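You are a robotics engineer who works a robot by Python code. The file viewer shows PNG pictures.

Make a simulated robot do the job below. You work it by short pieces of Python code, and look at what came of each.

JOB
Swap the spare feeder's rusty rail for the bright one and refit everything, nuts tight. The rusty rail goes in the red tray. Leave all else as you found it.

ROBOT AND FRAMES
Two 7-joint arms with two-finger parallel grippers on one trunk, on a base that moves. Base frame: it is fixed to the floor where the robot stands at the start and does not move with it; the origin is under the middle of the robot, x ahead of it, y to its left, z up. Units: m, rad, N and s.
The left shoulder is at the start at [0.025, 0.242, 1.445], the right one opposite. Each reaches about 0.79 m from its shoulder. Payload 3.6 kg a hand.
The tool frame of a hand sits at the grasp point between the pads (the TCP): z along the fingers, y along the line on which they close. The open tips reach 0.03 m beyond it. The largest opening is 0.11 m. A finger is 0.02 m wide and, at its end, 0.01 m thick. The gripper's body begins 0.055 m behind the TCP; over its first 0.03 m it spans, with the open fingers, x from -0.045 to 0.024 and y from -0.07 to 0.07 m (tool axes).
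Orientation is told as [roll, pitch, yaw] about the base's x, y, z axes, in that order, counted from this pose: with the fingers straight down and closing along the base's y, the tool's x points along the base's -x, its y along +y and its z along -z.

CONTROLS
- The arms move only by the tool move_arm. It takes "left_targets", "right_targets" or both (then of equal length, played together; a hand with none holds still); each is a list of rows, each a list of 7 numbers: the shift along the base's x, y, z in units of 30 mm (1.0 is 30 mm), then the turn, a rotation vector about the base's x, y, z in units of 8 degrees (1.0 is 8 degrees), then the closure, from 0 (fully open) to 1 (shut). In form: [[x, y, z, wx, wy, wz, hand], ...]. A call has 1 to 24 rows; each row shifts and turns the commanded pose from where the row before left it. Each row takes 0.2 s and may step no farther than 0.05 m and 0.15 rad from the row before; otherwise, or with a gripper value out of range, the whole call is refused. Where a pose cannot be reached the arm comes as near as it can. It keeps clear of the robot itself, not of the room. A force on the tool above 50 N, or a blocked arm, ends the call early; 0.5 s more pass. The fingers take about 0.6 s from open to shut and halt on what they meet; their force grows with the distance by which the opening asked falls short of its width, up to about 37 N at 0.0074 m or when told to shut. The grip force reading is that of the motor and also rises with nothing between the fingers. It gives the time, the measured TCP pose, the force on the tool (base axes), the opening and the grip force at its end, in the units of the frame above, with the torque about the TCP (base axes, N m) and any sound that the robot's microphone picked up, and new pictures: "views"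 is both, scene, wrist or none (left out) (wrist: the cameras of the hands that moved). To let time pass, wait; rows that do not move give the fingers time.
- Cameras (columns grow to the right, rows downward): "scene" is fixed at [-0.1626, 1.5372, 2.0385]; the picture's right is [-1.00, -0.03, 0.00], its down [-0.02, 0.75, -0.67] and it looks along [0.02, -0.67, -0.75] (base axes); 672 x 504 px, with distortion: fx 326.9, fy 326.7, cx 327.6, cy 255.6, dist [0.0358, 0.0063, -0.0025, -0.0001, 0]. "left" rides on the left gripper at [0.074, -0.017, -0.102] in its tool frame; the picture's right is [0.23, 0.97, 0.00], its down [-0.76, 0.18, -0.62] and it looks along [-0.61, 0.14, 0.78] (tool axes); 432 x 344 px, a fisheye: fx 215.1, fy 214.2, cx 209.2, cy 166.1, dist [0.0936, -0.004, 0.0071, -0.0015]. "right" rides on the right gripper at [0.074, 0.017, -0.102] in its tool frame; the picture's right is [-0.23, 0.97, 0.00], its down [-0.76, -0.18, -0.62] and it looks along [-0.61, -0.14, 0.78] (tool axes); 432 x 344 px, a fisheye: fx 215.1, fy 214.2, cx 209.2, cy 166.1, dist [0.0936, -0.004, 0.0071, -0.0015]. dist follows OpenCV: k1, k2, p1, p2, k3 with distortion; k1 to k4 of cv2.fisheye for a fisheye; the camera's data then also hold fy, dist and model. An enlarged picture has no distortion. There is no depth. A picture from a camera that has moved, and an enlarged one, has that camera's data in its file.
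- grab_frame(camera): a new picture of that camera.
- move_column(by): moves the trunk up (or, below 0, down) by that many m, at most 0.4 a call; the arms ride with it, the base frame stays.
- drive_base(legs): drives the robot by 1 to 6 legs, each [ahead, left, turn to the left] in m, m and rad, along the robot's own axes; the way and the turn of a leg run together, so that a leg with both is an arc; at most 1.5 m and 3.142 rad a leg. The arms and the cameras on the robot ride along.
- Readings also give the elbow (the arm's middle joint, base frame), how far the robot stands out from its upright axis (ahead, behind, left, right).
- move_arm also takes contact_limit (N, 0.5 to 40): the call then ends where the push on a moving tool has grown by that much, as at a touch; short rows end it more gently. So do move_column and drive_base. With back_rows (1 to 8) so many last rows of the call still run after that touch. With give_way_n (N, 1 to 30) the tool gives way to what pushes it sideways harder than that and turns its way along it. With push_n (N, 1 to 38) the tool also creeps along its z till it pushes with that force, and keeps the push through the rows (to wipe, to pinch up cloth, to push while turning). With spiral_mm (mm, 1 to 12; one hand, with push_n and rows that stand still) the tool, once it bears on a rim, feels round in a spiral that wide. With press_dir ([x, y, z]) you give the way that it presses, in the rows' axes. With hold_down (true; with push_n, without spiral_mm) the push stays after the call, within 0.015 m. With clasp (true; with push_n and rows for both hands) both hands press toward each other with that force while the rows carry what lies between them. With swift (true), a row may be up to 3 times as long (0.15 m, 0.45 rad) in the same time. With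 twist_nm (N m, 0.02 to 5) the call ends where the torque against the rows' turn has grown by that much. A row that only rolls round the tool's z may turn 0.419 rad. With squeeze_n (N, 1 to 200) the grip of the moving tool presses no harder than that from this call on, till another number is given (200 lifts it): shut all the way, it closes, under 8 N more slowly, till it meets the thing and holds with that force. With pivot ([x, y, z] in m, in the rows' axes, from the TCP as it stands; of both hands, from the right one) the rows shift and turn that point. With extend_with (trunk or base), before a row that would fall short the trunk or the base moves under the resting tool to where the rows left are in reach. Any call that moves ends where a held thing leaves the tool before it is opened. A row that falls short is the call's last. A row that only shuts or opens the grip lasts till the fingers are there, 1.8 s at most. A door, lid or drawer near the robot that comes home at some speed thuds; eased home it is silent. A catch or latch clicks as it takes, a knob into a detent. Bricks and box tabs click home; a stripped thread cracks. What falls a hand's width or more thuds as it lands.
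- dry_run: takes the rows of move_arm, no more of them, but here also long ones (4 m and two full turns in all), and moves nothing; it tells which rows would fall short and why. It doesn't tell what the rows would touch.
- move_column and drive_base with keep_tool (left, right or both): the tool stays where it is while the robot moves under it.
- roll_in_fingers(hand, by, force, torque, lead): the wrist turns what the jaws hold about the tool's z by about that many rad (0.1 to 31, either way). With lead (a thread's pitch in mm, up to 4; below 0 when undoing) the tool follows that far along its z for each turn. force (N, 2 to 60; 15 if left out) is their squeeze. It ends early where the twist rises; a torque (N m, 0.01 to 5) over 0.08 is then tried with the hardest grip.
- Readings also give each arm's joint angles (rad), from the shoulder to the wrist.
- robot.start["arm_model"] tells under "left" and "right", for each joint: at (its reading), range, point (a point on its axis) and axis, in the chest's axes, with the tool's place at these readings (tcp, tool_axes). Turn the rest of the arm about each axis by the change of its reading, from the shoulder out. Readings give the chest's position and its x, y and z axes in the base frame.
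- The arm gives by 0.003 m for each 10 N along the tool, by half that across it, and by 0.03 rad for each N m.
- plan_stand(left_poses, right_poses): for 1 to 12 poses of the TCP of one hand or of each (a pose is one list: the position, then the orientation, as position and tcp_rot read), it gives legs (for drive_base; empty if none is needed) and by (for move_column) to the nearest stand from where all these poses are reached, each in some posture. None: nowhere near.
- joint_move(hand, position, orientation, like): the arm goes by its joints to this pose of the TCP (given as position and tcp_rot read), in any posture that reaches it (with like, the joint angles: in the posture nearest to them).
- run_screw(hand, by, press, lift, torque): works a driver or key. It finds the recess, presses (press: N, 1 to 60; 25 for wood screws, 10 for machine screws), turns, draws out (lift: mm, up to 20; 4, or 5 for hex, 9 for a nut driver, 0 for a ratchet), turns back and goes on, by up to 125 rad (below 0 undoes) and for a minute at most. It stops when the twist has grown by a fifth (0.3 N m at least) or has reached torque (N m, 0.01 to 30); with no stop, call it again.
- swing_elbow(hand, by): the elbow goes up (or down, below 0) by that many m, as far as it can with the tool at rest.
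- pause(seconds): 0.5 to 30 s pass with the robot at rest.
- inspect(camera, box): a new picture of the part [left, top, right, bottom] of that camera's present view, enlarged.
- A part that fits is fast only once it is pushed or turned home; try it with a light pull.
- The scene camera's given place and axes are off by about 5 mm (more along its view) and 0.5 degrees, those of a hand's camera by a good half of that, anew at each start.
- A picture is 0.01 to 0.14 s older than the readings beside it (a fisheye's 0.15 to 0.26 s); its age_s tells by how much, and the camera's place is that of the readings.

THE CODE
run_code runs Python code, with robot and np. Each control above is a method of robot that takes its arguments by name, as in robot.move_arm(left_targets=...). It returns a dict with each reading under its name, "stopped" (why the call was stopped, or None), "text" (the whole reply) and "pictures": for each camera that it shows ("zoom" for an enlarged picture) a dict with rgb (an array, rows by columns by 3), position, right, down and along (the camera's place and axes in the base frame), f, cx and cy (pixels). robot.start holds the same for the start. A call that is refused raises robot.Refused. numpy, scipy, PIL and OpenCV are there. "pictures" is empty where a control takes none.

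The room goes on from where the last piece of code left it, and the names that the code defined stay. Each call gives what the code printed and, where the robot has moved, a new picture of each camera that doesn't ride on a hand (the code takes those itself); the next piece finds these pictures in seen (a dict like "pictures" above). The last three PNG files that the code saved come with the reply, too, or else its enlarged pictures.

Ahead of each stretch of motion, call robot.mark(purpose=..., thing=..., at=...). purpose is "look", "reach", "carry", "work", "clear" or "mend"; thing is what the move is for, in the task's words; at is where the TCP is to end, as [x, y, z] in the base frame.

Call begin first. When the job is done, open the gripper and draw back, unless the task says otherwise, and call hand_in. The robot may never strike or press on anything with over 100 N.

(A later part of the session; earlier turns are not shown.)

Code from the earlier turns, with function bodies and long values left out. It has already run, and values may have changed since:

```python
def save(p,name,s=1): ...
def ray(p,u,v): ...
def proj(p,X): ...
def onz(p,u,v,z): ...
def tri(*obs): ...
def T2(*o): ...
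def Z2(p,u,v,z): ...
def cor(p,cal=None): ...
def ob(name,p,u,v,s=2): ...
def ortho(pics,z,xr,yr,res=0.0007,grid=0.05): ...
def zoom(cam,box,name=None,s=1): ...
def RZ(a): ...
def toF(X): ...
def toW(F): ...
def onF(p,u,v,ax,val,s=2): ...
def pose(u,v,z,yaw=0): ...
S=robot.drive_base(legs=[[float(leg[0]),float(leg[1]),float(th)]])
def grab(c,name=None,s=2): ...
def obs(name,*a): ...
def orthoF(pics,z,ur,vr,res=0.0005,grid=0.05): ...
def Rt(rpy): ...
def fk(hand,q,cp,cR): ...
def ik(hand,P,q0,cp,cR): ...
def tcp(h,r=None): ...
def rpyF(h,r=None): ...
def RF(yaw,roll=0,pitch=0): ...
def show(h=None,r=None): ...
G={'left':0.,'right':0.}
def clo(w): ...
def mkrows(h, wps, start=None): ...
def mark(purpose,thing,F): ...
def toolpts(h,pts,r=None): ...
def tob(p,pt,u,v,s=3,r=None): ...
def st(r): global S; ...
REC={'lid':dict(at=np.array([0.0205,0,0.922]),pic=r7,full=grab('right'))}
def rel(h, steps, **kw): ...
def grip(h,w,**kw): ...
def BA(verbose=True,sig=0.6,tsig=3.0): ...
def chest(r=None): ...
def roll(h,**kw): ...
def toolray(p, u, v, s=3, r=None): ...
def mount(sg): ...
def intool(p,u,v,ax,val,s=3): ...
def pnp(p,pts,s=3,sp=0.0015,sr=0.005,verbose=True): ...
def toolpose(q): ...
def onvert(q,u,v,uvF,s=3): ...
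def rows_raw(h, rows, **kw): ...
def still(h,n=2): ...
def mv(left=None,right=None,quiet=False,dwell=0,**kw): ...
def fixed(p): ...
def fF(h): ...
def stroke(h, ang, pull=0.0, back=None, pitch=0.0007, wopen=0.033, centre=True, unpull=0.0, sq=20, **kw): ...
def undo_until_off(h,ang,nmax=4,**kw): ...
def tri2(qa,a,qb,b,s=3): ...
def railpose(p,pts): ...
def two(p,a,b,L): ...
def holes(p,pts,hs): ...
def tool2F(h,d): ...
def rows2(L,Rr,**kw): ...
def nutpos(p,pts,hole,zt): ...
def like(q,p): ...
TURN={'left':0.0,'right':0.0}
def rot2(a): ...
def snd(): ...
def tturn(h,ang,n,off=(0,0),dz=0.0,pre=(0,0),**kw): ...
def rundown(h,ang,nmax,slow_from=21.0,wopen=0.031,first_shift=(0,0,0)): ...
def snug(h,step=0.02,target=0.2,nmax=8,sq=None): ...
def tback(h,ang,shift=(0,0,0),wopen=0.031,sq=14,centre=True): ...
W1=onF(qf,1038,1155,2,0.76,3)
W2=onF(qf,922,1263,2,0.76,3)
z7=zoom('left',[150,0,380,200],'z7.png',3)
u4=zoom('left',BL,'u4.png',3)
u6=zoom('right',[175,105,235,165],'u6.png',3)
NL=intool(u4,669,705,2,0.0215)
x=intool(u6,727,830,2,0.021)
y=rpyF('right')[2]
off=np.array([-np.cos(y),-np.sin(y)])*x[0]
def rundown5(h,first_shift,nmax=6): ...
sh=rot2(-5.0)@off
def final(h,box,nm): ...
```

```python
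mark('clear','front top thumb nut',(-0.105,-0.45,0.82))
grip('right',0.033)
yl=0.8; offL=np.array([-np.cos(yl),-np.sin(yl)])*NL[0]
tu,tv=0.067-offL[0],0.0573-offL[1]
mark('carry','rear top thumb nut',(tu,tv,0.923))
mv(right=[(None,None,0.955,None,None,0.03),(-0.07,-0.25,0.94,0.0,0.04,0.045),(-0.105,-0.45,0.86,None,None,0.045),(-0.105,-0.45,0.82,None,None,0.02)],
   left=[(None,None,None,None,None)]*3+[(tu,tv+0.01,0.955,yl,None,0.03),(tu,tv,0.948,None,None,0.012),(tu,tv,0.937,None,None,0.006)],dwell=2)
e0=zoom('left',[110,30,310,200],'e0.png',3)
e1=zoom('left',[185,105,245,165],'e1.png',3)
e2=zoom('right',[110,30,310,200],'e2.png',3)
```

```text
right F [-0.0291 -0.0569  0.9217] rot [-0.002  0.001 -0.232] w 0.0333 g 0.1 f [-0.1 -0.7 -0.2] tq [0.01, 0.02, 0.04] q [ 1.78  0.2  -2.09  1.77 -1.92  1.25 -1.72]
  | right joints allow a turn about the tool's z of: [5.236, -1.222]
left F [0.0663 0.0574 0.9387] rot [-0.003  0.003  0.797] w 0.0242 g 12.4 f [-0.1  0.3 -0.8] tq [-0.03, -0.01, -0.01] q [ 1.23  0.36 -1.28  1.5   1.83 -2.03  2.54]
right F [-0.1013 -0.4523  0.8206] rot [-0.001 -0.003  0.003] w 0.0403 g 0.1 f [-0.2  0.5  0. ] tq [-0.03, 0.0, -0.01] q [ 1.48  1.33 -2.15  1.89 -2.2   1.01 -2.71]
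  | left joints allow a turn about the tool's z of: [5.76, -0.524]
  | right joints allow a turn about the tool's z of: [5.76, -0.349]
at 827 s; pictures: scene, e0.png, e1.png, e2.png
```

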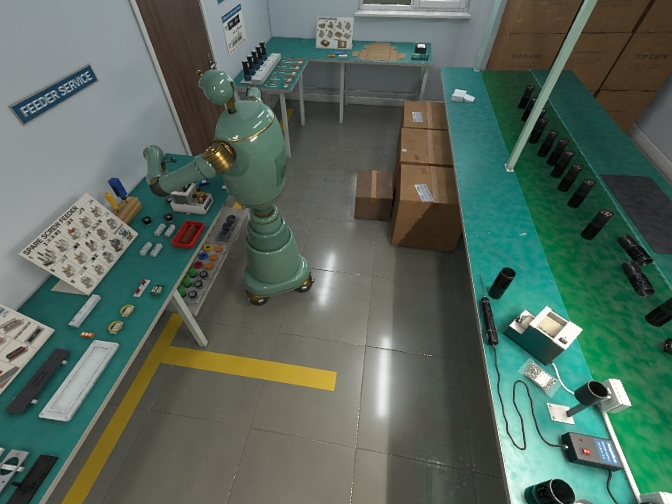

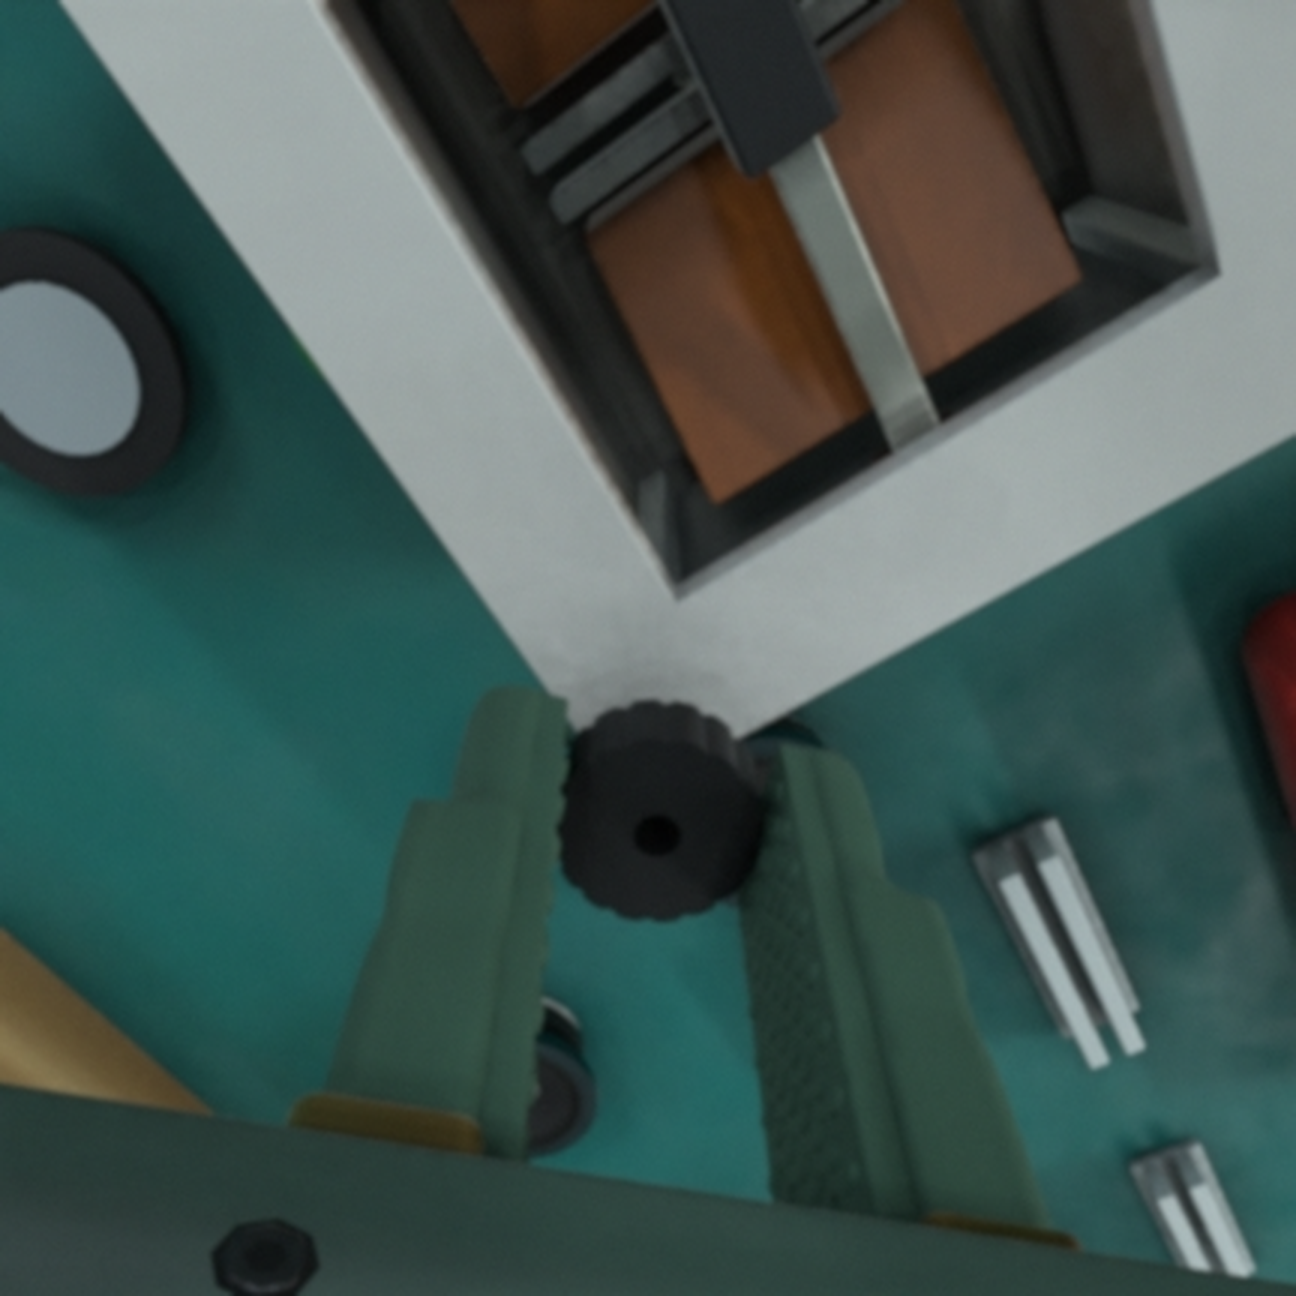

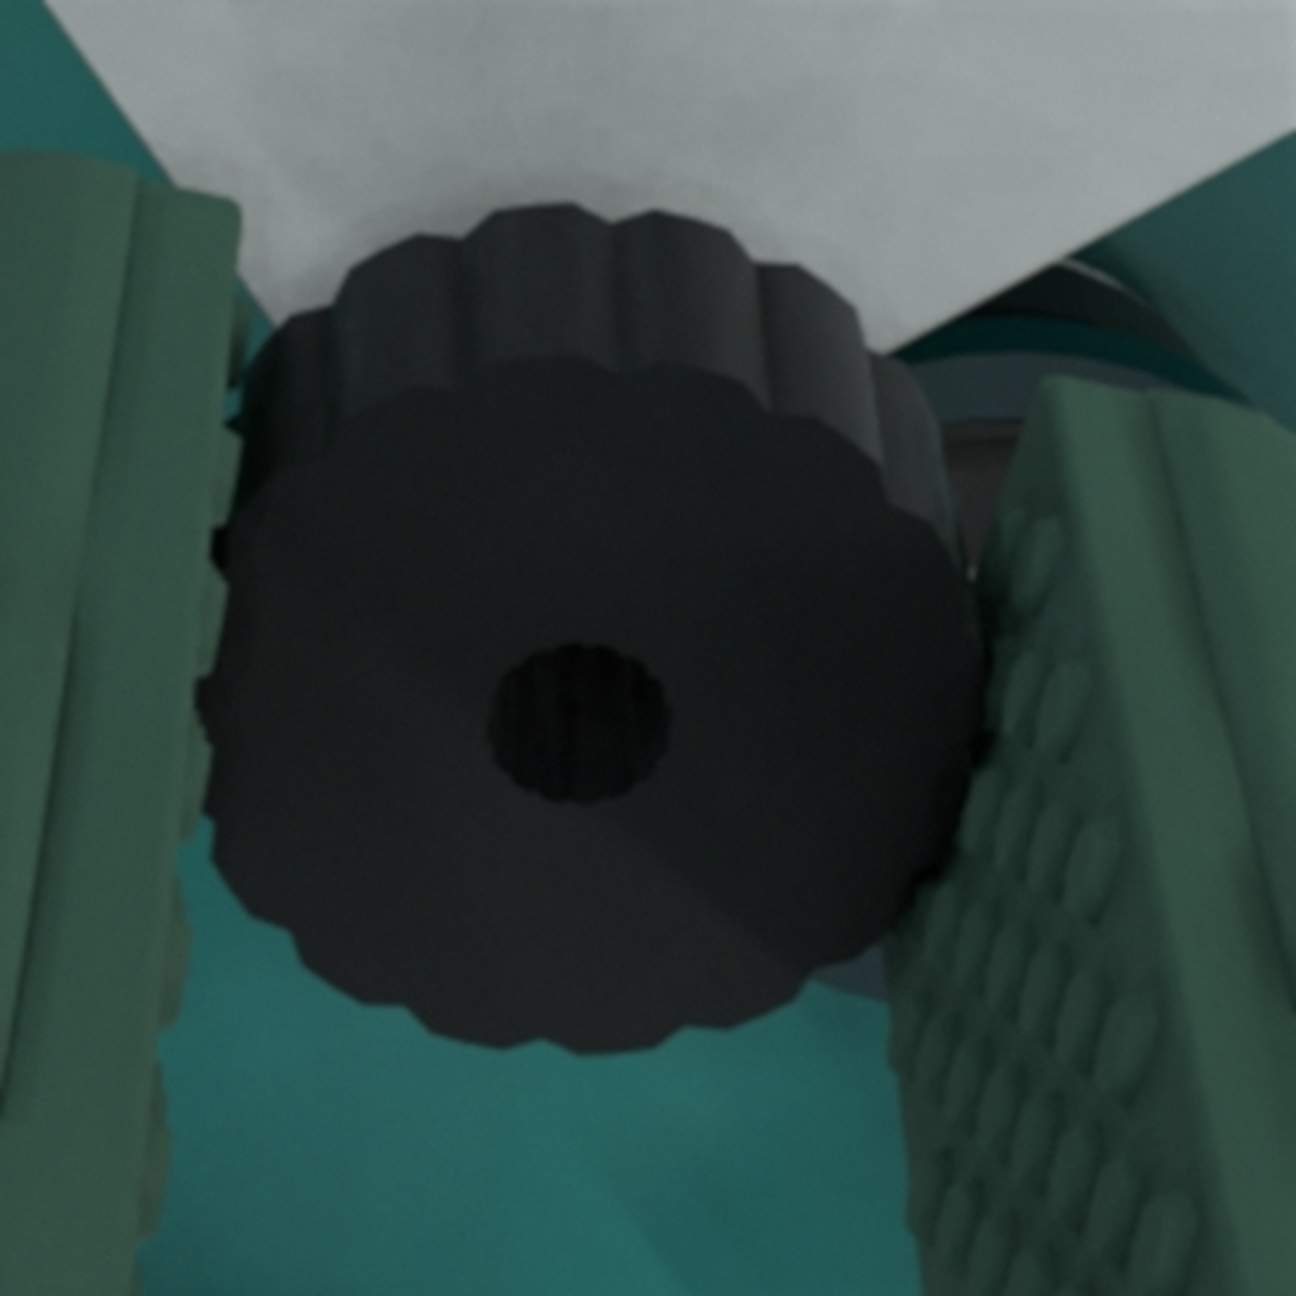

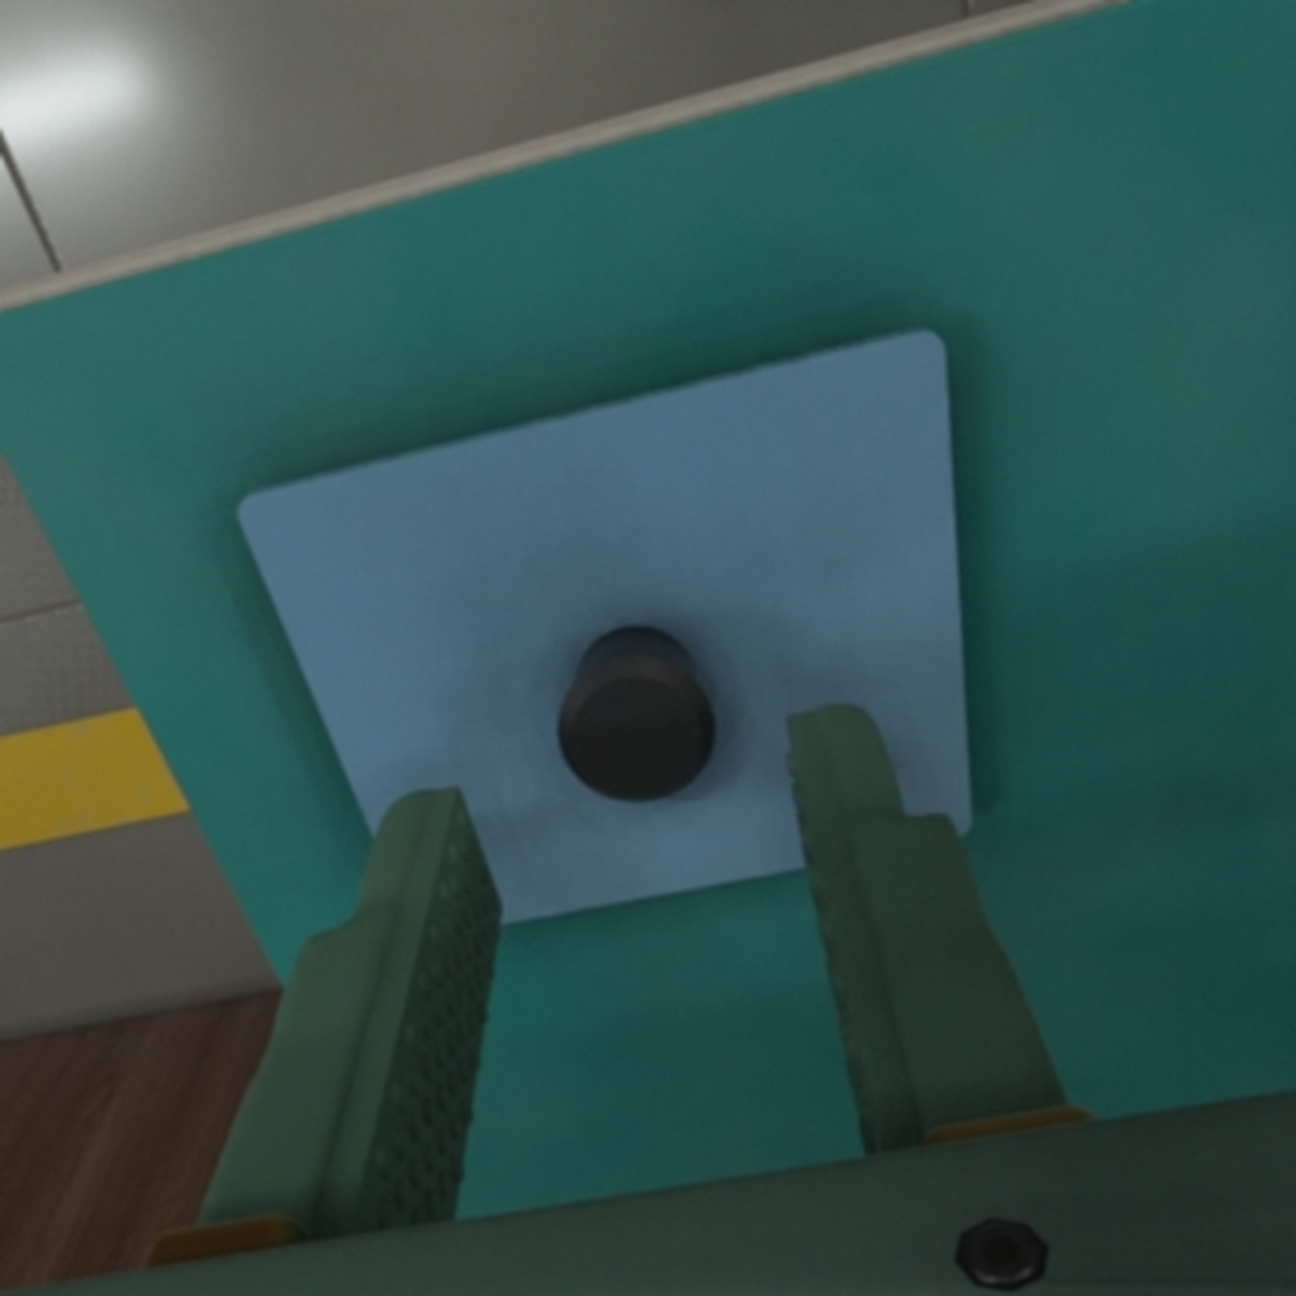

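```python
q7=pnp(z7,[('tabL',483,366),('sL',178,651),('studB',1121,709),(W1,1035,1154),(W2,921,1262)]); print(toolpose(q7))
OP={n:onF(q7,*p,2,0.8855,3) for n,p in (('opFL',(463,646)),('opBL',(924,765)),('opFR',(301,1127)),('opBR',(631,1183)))}
print({k:np.round(v,4) for k,v in OP.items()})
q,c=nutpos(e0,[(OP['opBL'],678,602),(OP['opFL'],1221,273),((0.0495,-0.0055,0.836),521,152),((0.0495,0.0046,0.836),566,226)],(657,834),0.0215)
print('outer edges',[np.round(onF(q,*p,2,0.8855,3),4) for p in ((62,2),(300,352),(540,684),(745,736),(1000,597),(1294,436))])
print('z7 edges',[np.round(onF(q7,*p,2,0.8855,3),4) for p in ((1100,735),(900,985),(700,1230),(500,440),(800,530),(1100,625))])
print('raw',np.round(onF(e0,657,834,2,0.9387-0.0215,3),4))
```

```text
pnp res [0.4 0.4 0.4 0.4 0.2] d [ 2.4 -2.7  1.1 -0.5  0.3  2.2]
(array([-0.0259, -0.0024,  0.9106]), array([-0.0003,  0.0046, -1.5677]))
{'opFL': array([-0.015 ,  0.0434,  0.8855]), 'opBL': array([0.0547, 0.0436, 0.8855]), 'opFR': array([-0.0152, -0.0455,  0.8855]), 'opBR': array([ 0.0541, -0.0452,  0.8855])}
pnp res [0.5 0.4 0.6 0.9] d [-1.3 -2.5  2.4 -0.1 -0.   0.4]
tool [0.0658 0.0556 0.9381] [-0.0006  0.0019  0.7929]
nut top [0.0657 0.056  0.9166]
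outer edges [array([ 0.0763, -0.0393,  0.8855]), array([ 0.0771, -0.0038,  0.8855]), array([0.0765, 0.0437, 0.8855]), array([0.0564, 0.065 , 0.8855]), array([0.0189, 0.0649, 0.8855]), array([-0.018 ,  0.0648,  0.8855])]
z7 edges [array([0.0759, 0.0529, 0.8855]), array([0.076 , 0.0097, 0.8855]), array([ 0.0753, -0.0552,  0.8855]), array([-0.0186,  0.0654,  0.8855]), array([0.0205, 0.0654, 0.8855]), array([0.0648, 0.0648, 0.8855])]
raw [0.065  0.0557 0.9172]
at 827 s; pictures: none, as the robot has not moved
```

```python
rows_raw('left',[(0.0015,0.0012,-0.001,0.002,-0.002,0,1)]+[(0,0,-0.002,0,0,0,1)]*9,contact_limit=3.5)
e3=zoom('left',[110,30,310,200],'e3.png',3)
```

```text
left F [0.0679 0.0573 0.9228] rot [-0.003  0.005  0.797] w 0.0239 g 13.1 f [-1.2 -3.6 -1.5] tq [-0.04, 0.01, 0.0] q [ 1.2   0.36 -1.26  1.48  1.79 -2.01  2.51]
STOPPED stopped in row 10 (left hand): the force on the tool changed by as much as was asked; the commanded pose now lies on the row's line, as far along as the tool got
  | left joints allow a turn about the tool's z of: [5.585, -0.524]
  | stopped in row 10 (left hand): the force on the tool changed by as much as was asked; the commanded pose now lies on the row's line, as far along as the tool got
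at 829 s; pictures: scene, e3.png
```

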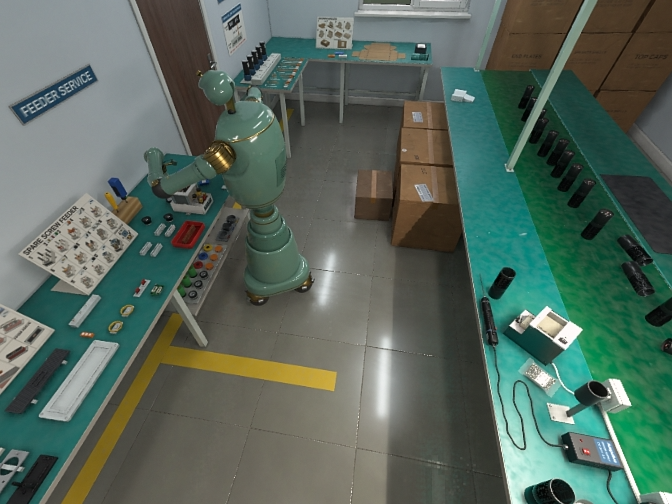

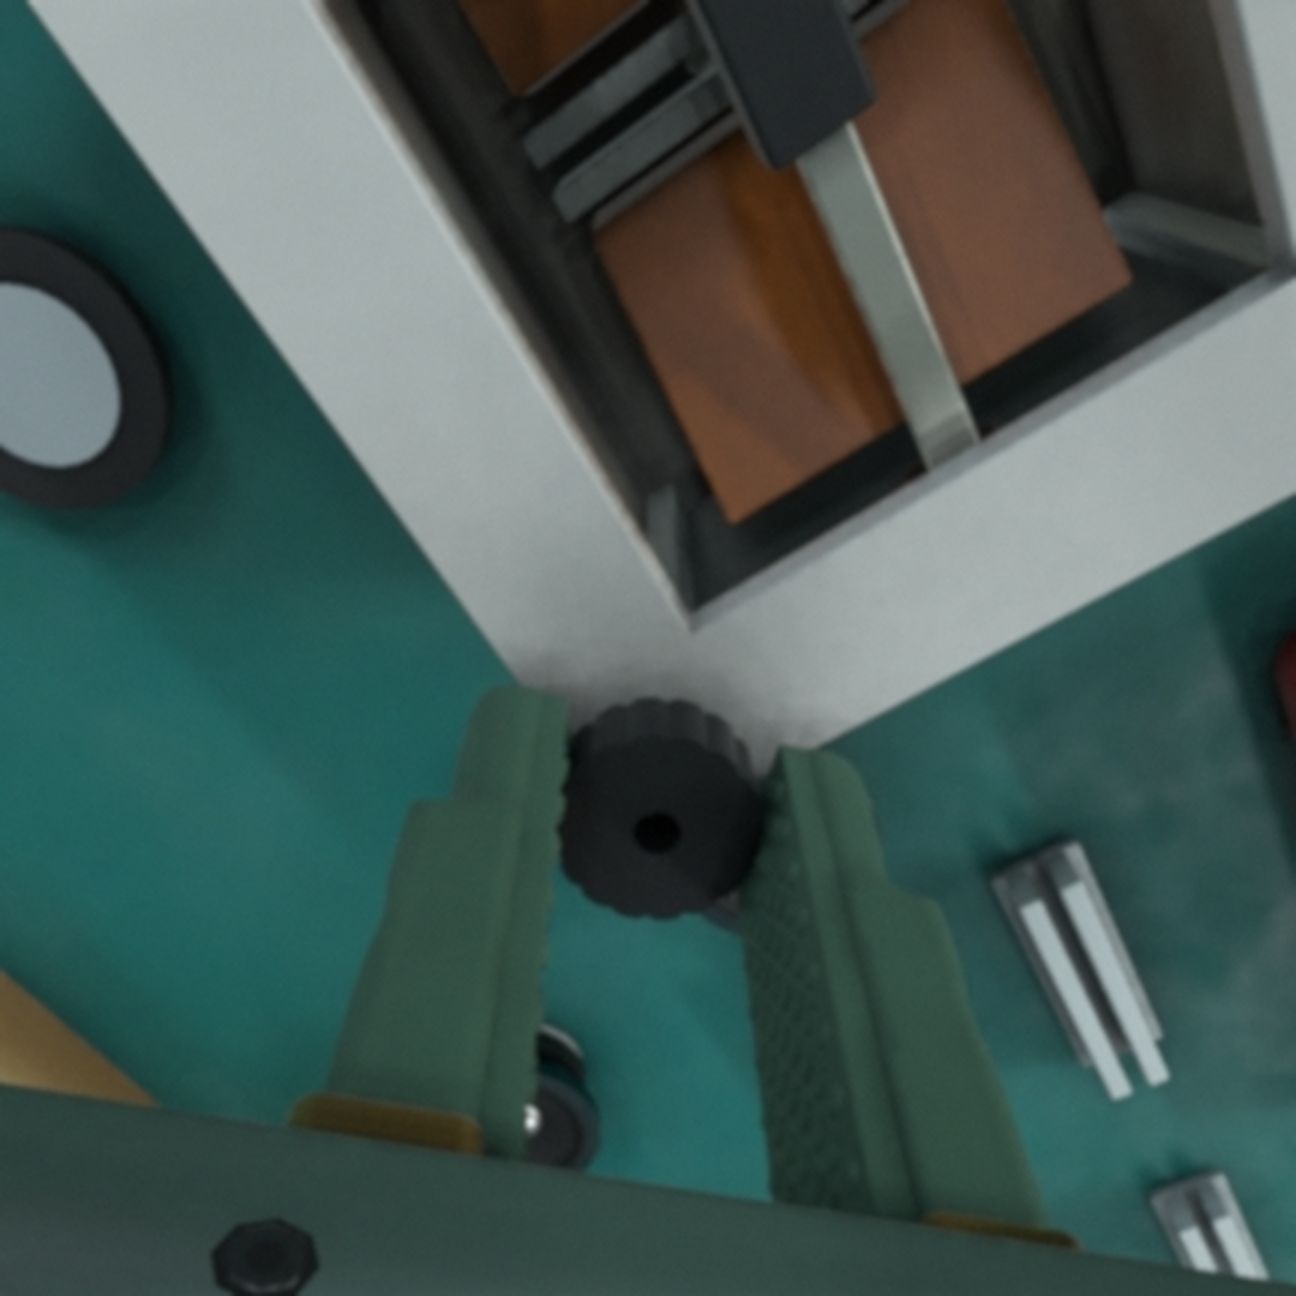

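```python
mark('work','rear top thumb nut',(0.067,0.0573,0.923))
TURN['left']=0
x=intool(e3,657,832,2,0.0215); y=rpyF('left')[2]; off=np.array([-np.cos(y),-np.sin(y)])*x[0]; print(x,off)
tturn('left',-5.0,13,off=off,dz=-0.001,pre=(-0.0002,-0.0005),twist_nm=0.15)
if not S['stopped']:
    sh=rot2(-5.0)@off
    rundown5('left',(sh[0],sh[1],-0.0003))
e4=zoom('left',[185,105,245,165],'e4.png',3)
```

```text
[-0.      0.0003  0.0215] [0. 0.]
turned 4.99 total 4.99 F [0.0674 0.0574 0.9231] yaw 2.09 f [1.3 1.9 1.5] tq [0.0, -0.05, 0.03] w 0.0239  []
  regrip [0.0676 0.0587 0.9208] yaw 0.80 f [-1.3  0.7  2.3] tq [0.0, 0.0, -0.02]
turned 5.01 total 10.00 F [0.0674 0.0588 0.9204] yaw 2.08 f [ 2.3  0.9 -0.6] tq [0.07, -0.02, 0.01] w 0.0243  []
  regrip [0.0674 0.0572 0.9214] yaw 0.80 f [-1.6 -0.1  0.3] tq [0.1, 0.0, 0.0]
turned 5.01 total 15.01 F [0.0676 0.0569 0.9207] yaw 2.08 f [ 2.2 -4.   0. ] tq [-0.03, 0.0, -0.01] w 0.0236  []
  regrip [0.068  0.0575 0.9216] yaw 0.80 f [-2.5  2.7  1.8] tq [0.06, -0.01, -0.03]
turned 5.01 total 20.02 F [0.0675 0.0572 0.9212] yaw 2.08 f [-3.9  2.6 -0.1] tq [0.08, 0.06, -0.01] w 0.0243  []
  regrip [0.0676 0.0562 0.922 ] yaw 0.80 f [ 1.8 -1.   1.3] tq [-0.11, -0.09, 0.01]
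turned 5.00 total 25.02 F [0.0675 0.0583 0.9214] yaw 2.08 f [-1.9  0.8  1.9] tq [-0.01, 0.01, 0.06] w 0.024  []
  regrip [0.0668 0.0573 0.922 ] yaw 0.80 f [-1.1 -1.6  0.4] tq [0.0, 0.02, 0.03]
turned 0.55 total 25.57 F [0.0683 0.0572 0.9223] yaw 0.25 f [-0.1  0.1 -0.6] tq [-0.02, -0.04, 0.18] w 0.0238 stopped in row 3 (left hand): the torque grew by the amount asked; the commanded pose is now the measured one []
at 873 s; pictures: scene, e4.png
```

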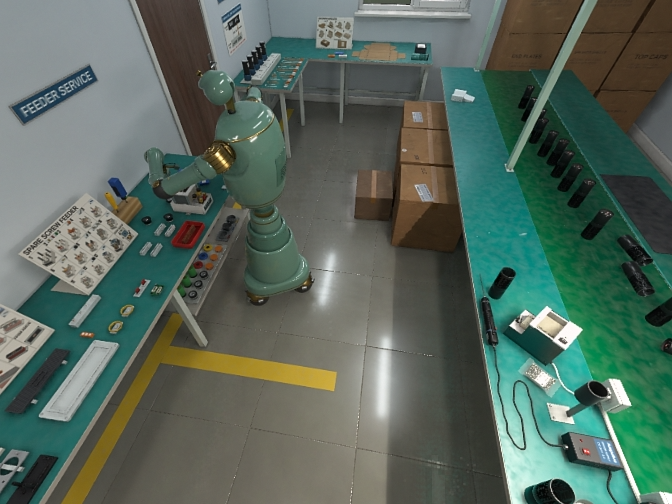

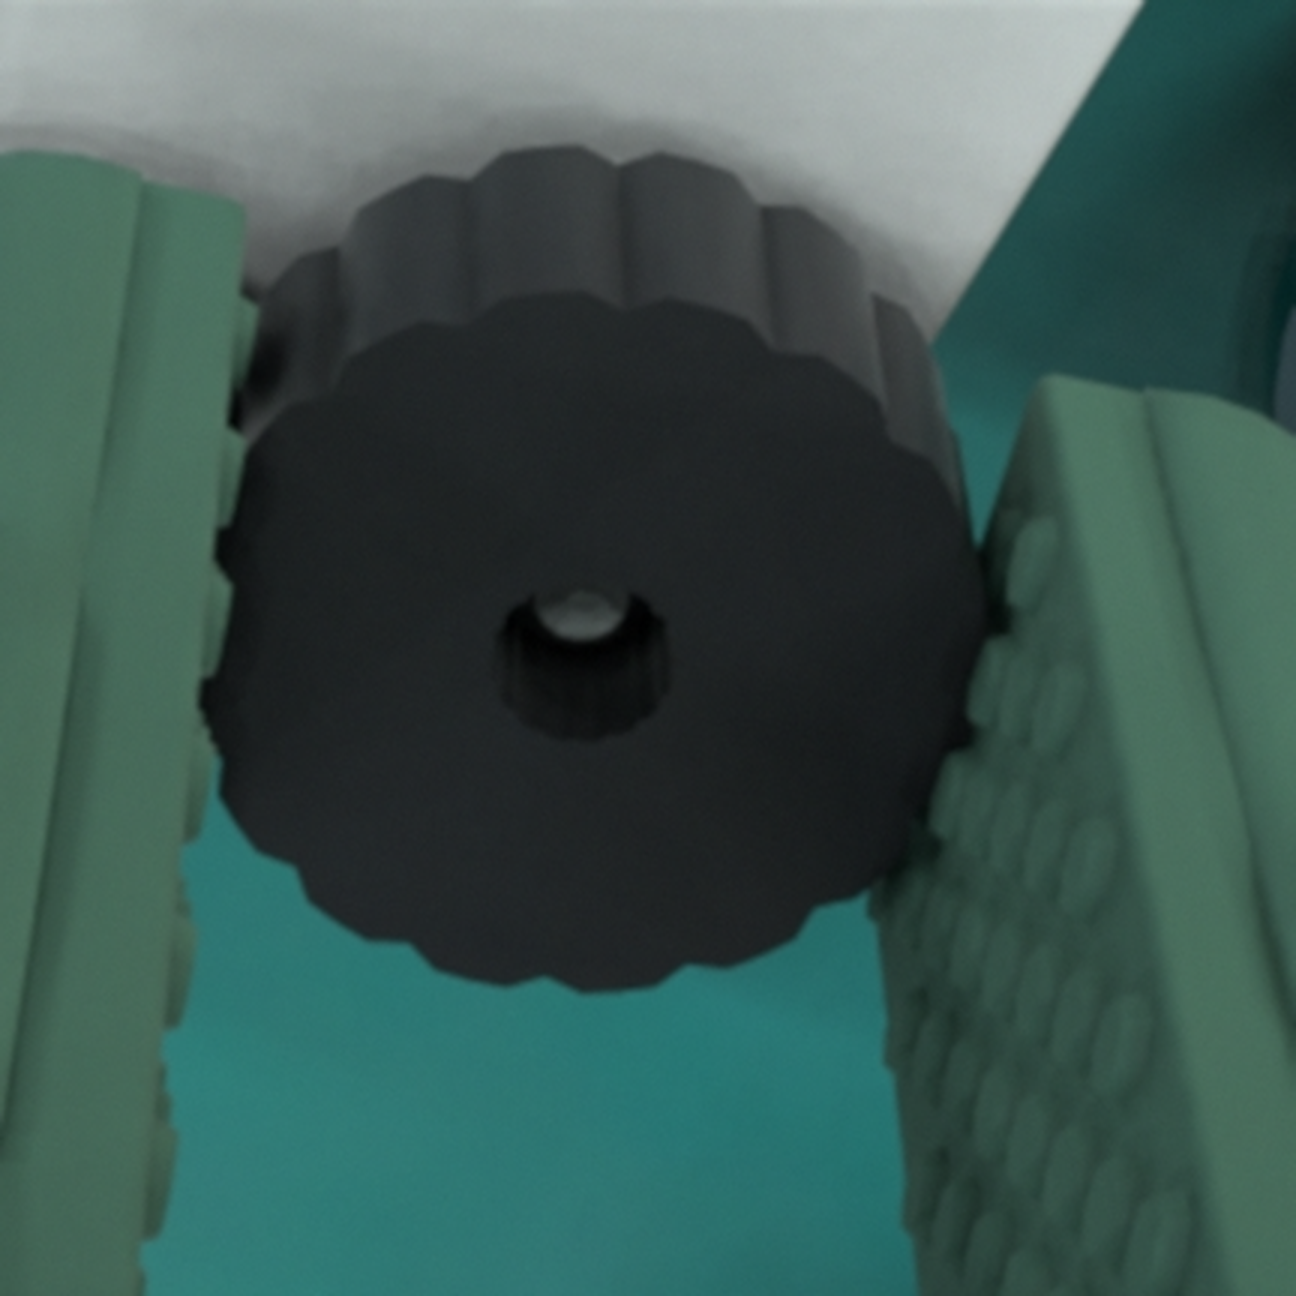

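```python
show('left'); show('right'); print(G); print(REC['lid'].keys() if isinstance(REC['lid'],dict) else type(REC['lid']))
```

```text
left F [0.0683 0.0572 0.9223] rot [ 0.002 -0.003  0.247] w 0.0238 g 10.4 f [-0.1  0.1 -0.6] tq [-0.02, -0.04, 0.18] q [ 1.18  0.35 -1.23  1.48  1.77 -2.05  1.97]
STOPPED stopped in row 3 (left hand): the torque grew by the amount asked; the commanded pose is now the measured one
  | left joints allow a turn about the tool's z of: [5.061, -1.047]
  | stopped in row 3 (left hand): the torque grew by the amount asked; the commanded pose is now the measured one
right F [-0.1008 -0.452   0.8208] rot [-0.001 -0.003  0.003] w 0.0403 g 0.1 f [-0.2  0.3 -0.5] tq [-0.01, 0.04, 0.03] q [ 1.48  1.33 -2.15  1.9  -2.2   1.02 -2.71]
STOPPED stopped in row 3 (left hand): the torque grew by the amount asked; the commanded pose is now the measured one
  | left joints allow a turn about the tool's z of: [5.061, -1.047]
  | stopped in row 3 (left hand): the torque grew by the amount asked; the commanded pose is now the measured one
{'left': 1.0, 'right': 0.6363636363636364}
dict_keys(['at', 'pic', 'full', 'park', 'parkpic'])
at 873 s; pictures: none, as the robot has not moved
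```

```python
mark('work','rear top nut',(0.068,0.057,0.922))
a,b=final('left',[185,105,245,165],'f')
```

```text
left F [0.0683 0.0572 0.9223] rot [ 0.    -0.002  0.241] w 0.0233 g 28.6 f [-1.7  1.4 -0.5] tq [-0.08, -0.01, 0.09] q [ 1.18  0.34 -1.23  1.47  1.77 -2.05  1.96]
  | left joints allow a turn about the tool's z of: [5.061, -1.047]
turned 0.29 total 25.86 F [0.0684 0.0569 0.9224] yaw -0.05 f [-2.5  1.6  0.7] tq [0.19, 0.04, -0.02] w 0.0234 stopped in row 8 (left hand): the torque grew by the amount asked; the commanded pose is now the measured one []
at 878 s; pictures: scene, fa.png, fb.png
```

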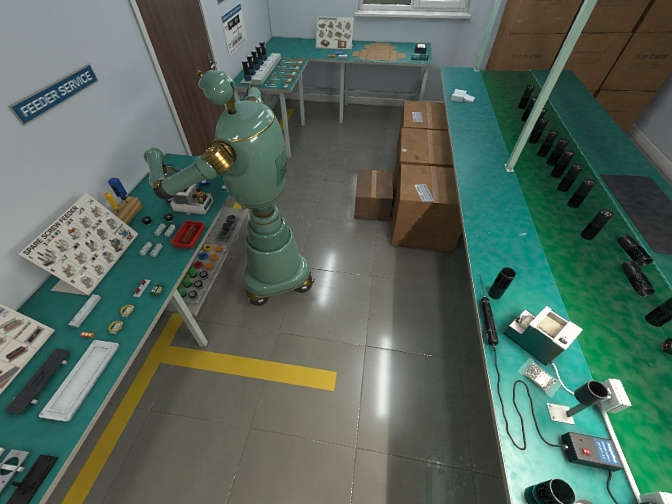

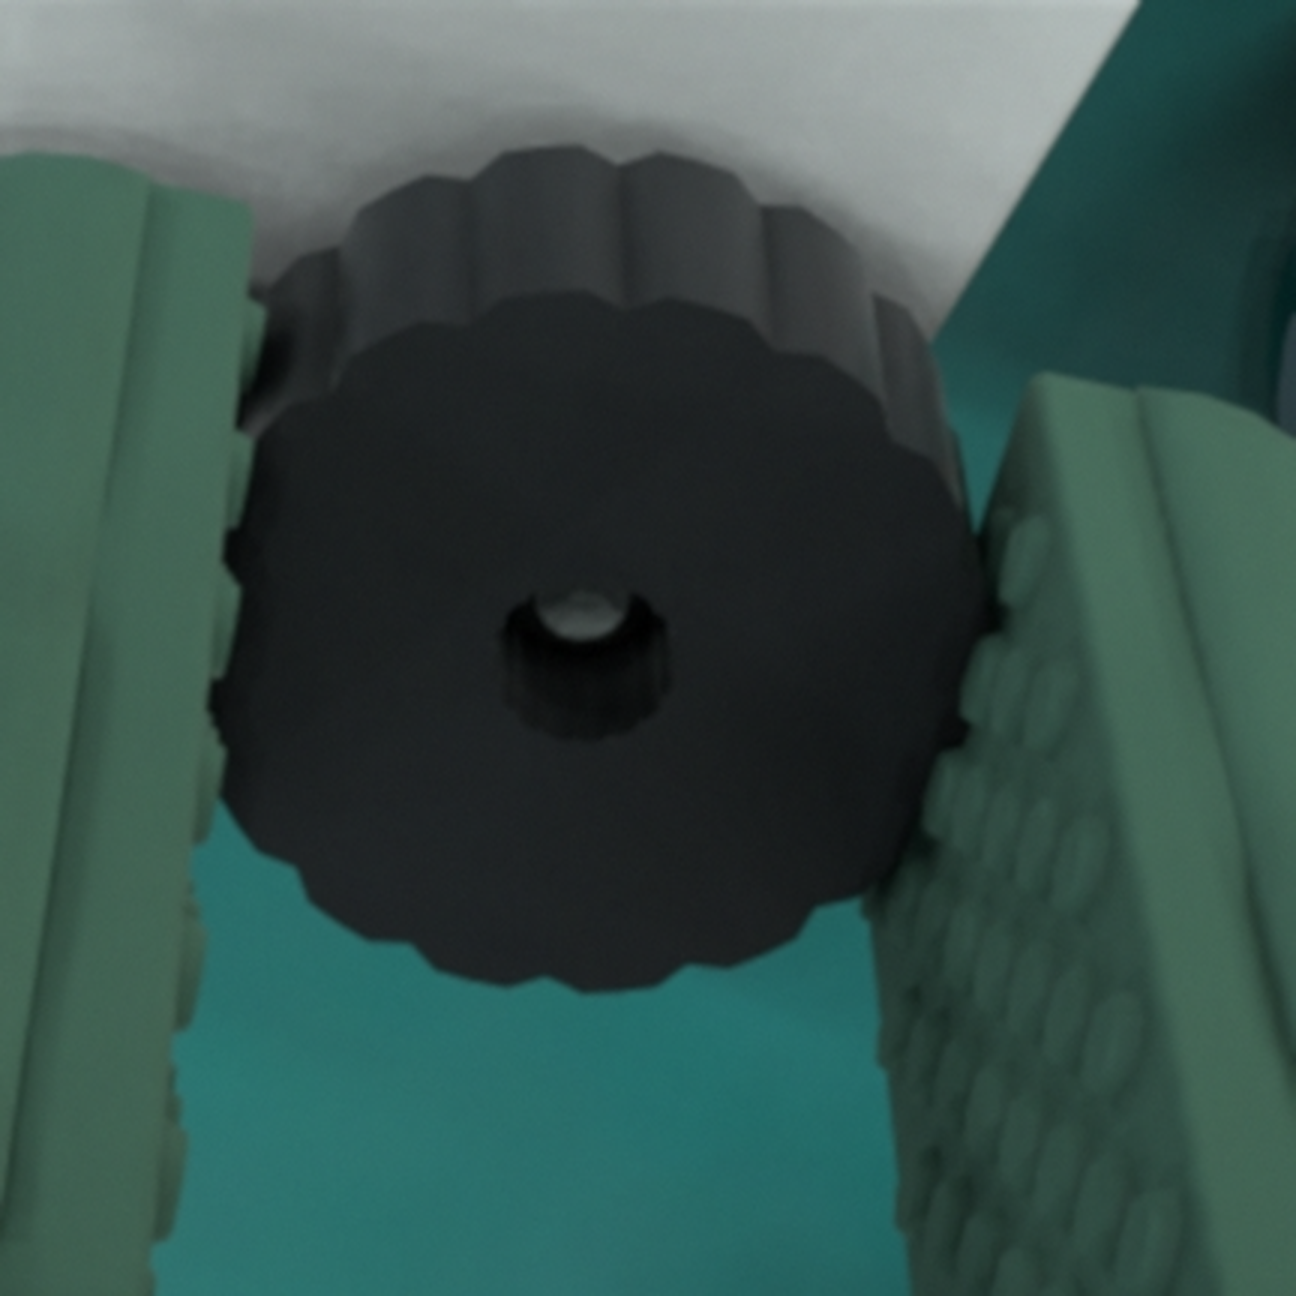

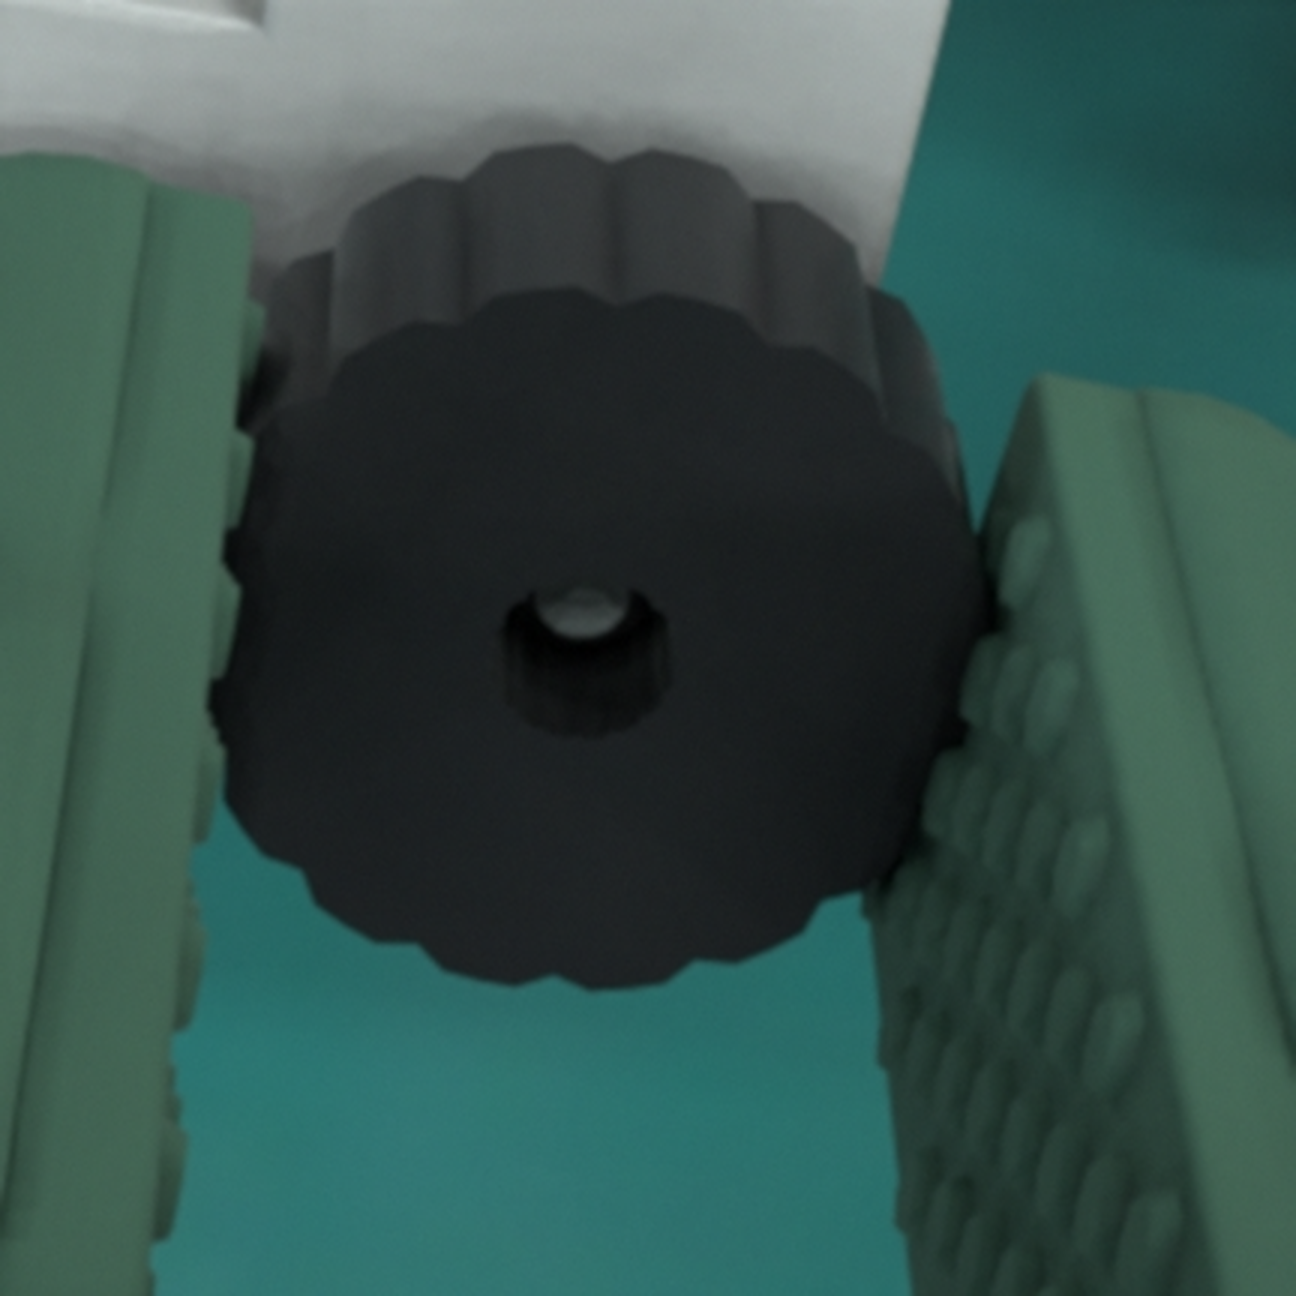

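```python
tturn('left',-0.14,14,twist_nm=0.25)
print(S['text'].split('\n')[-1])
b2=zoom('left',[185,105,245,165],'fc.png',2)
```

```text
turned 0.04 total 25.90 F [0.0685 0.0569 0.9223] yaw -0.09 f [-0.8  0.5  0.7] tq [0.01, 0.07, -0.13] w 0.0234 stopped in row 7 (left hand): the torque grew by the amount asked; the commanded pose is now the measured one []
stopped in row 7 (left hand): the torque grew by the amount asked; the commanded pose is now the measured one
at 881 s; pictures: scene, fc.png
```

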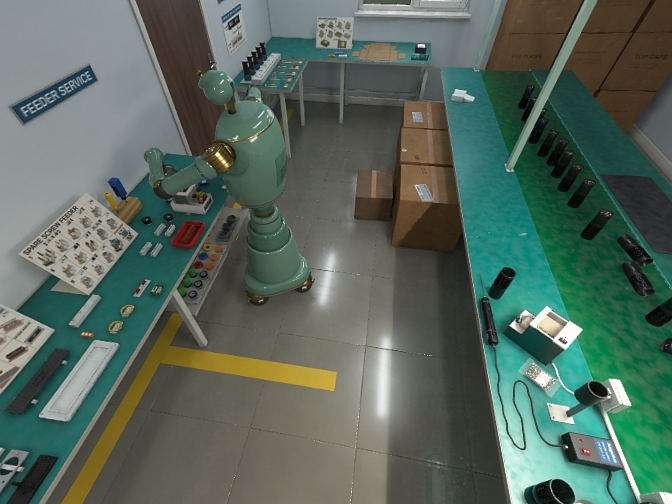

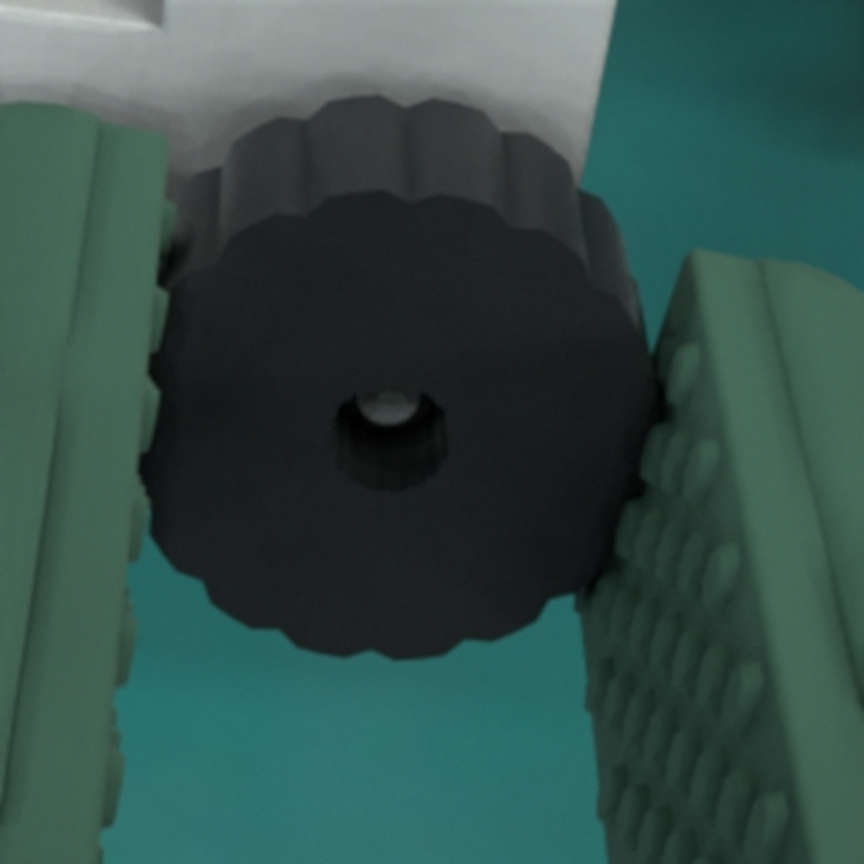

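```python
mark('clear','rear top nut',(0.0,0.21,0.96))
rel('left',[(0,0,0,0,0.034,1),(0,0,0.012,0,0.036,1)])
mv(left=[(0.066,0.062,0.962,-0.08,0.04,0.02),(0.0,0.21,0.96,0.0,0.04,0.03)],dwell=1)
g1=grab('left','g1.png',2)
g2=zoom('right',[110,30,310,200],'g2.png',3)
print(REC['lid']['at'],REC['lid']['park'])
for k in ['pic','full','parkpic']:
    p=REC['lid'][k]; print(k,p['rgb'].shape, toF(np.array(p['position'])))
```

```text
left F [0.0681 0.0567 0.9332] rot [ 0.002  0.005 -0.08 ] w 0.0367 g 0.1 f [-0.6  0.1  0. ] tq [0.0, 0.01, 0.0] q [ 1.19  0.34 -1.23  1.48  1.81 -2.09  1.67]
  | left joints allow a turn about the tool's z of: [4.712, -1.396]
left F [0.0007 0.2093 0.9633] rot [-0.001 -0.004 -0.004] w 0.0404 g 0.1 f [0.7 0.5 0.5] tq [-0.02, 0.05, -0.02] q [ 1.12  0.89 -1.15  1.97  1.94 -2.06  1.68]
  | left joints allow a turn about the tool's z of: [5.061, -1.396]
[0.0205 0.     0.922 ] [-0.105  -0.45    0.7922]
pic (432, 432, 3) [-0.0529  0.0183  1.0244]
full (344, 432, 3) [-0.0529  0.0183  1.0244]
parkpic (432, 432, 3) [-0.1776 -0.4327  0.8929]
at 884 s; pictures: scene, g1.png, g2.png
```

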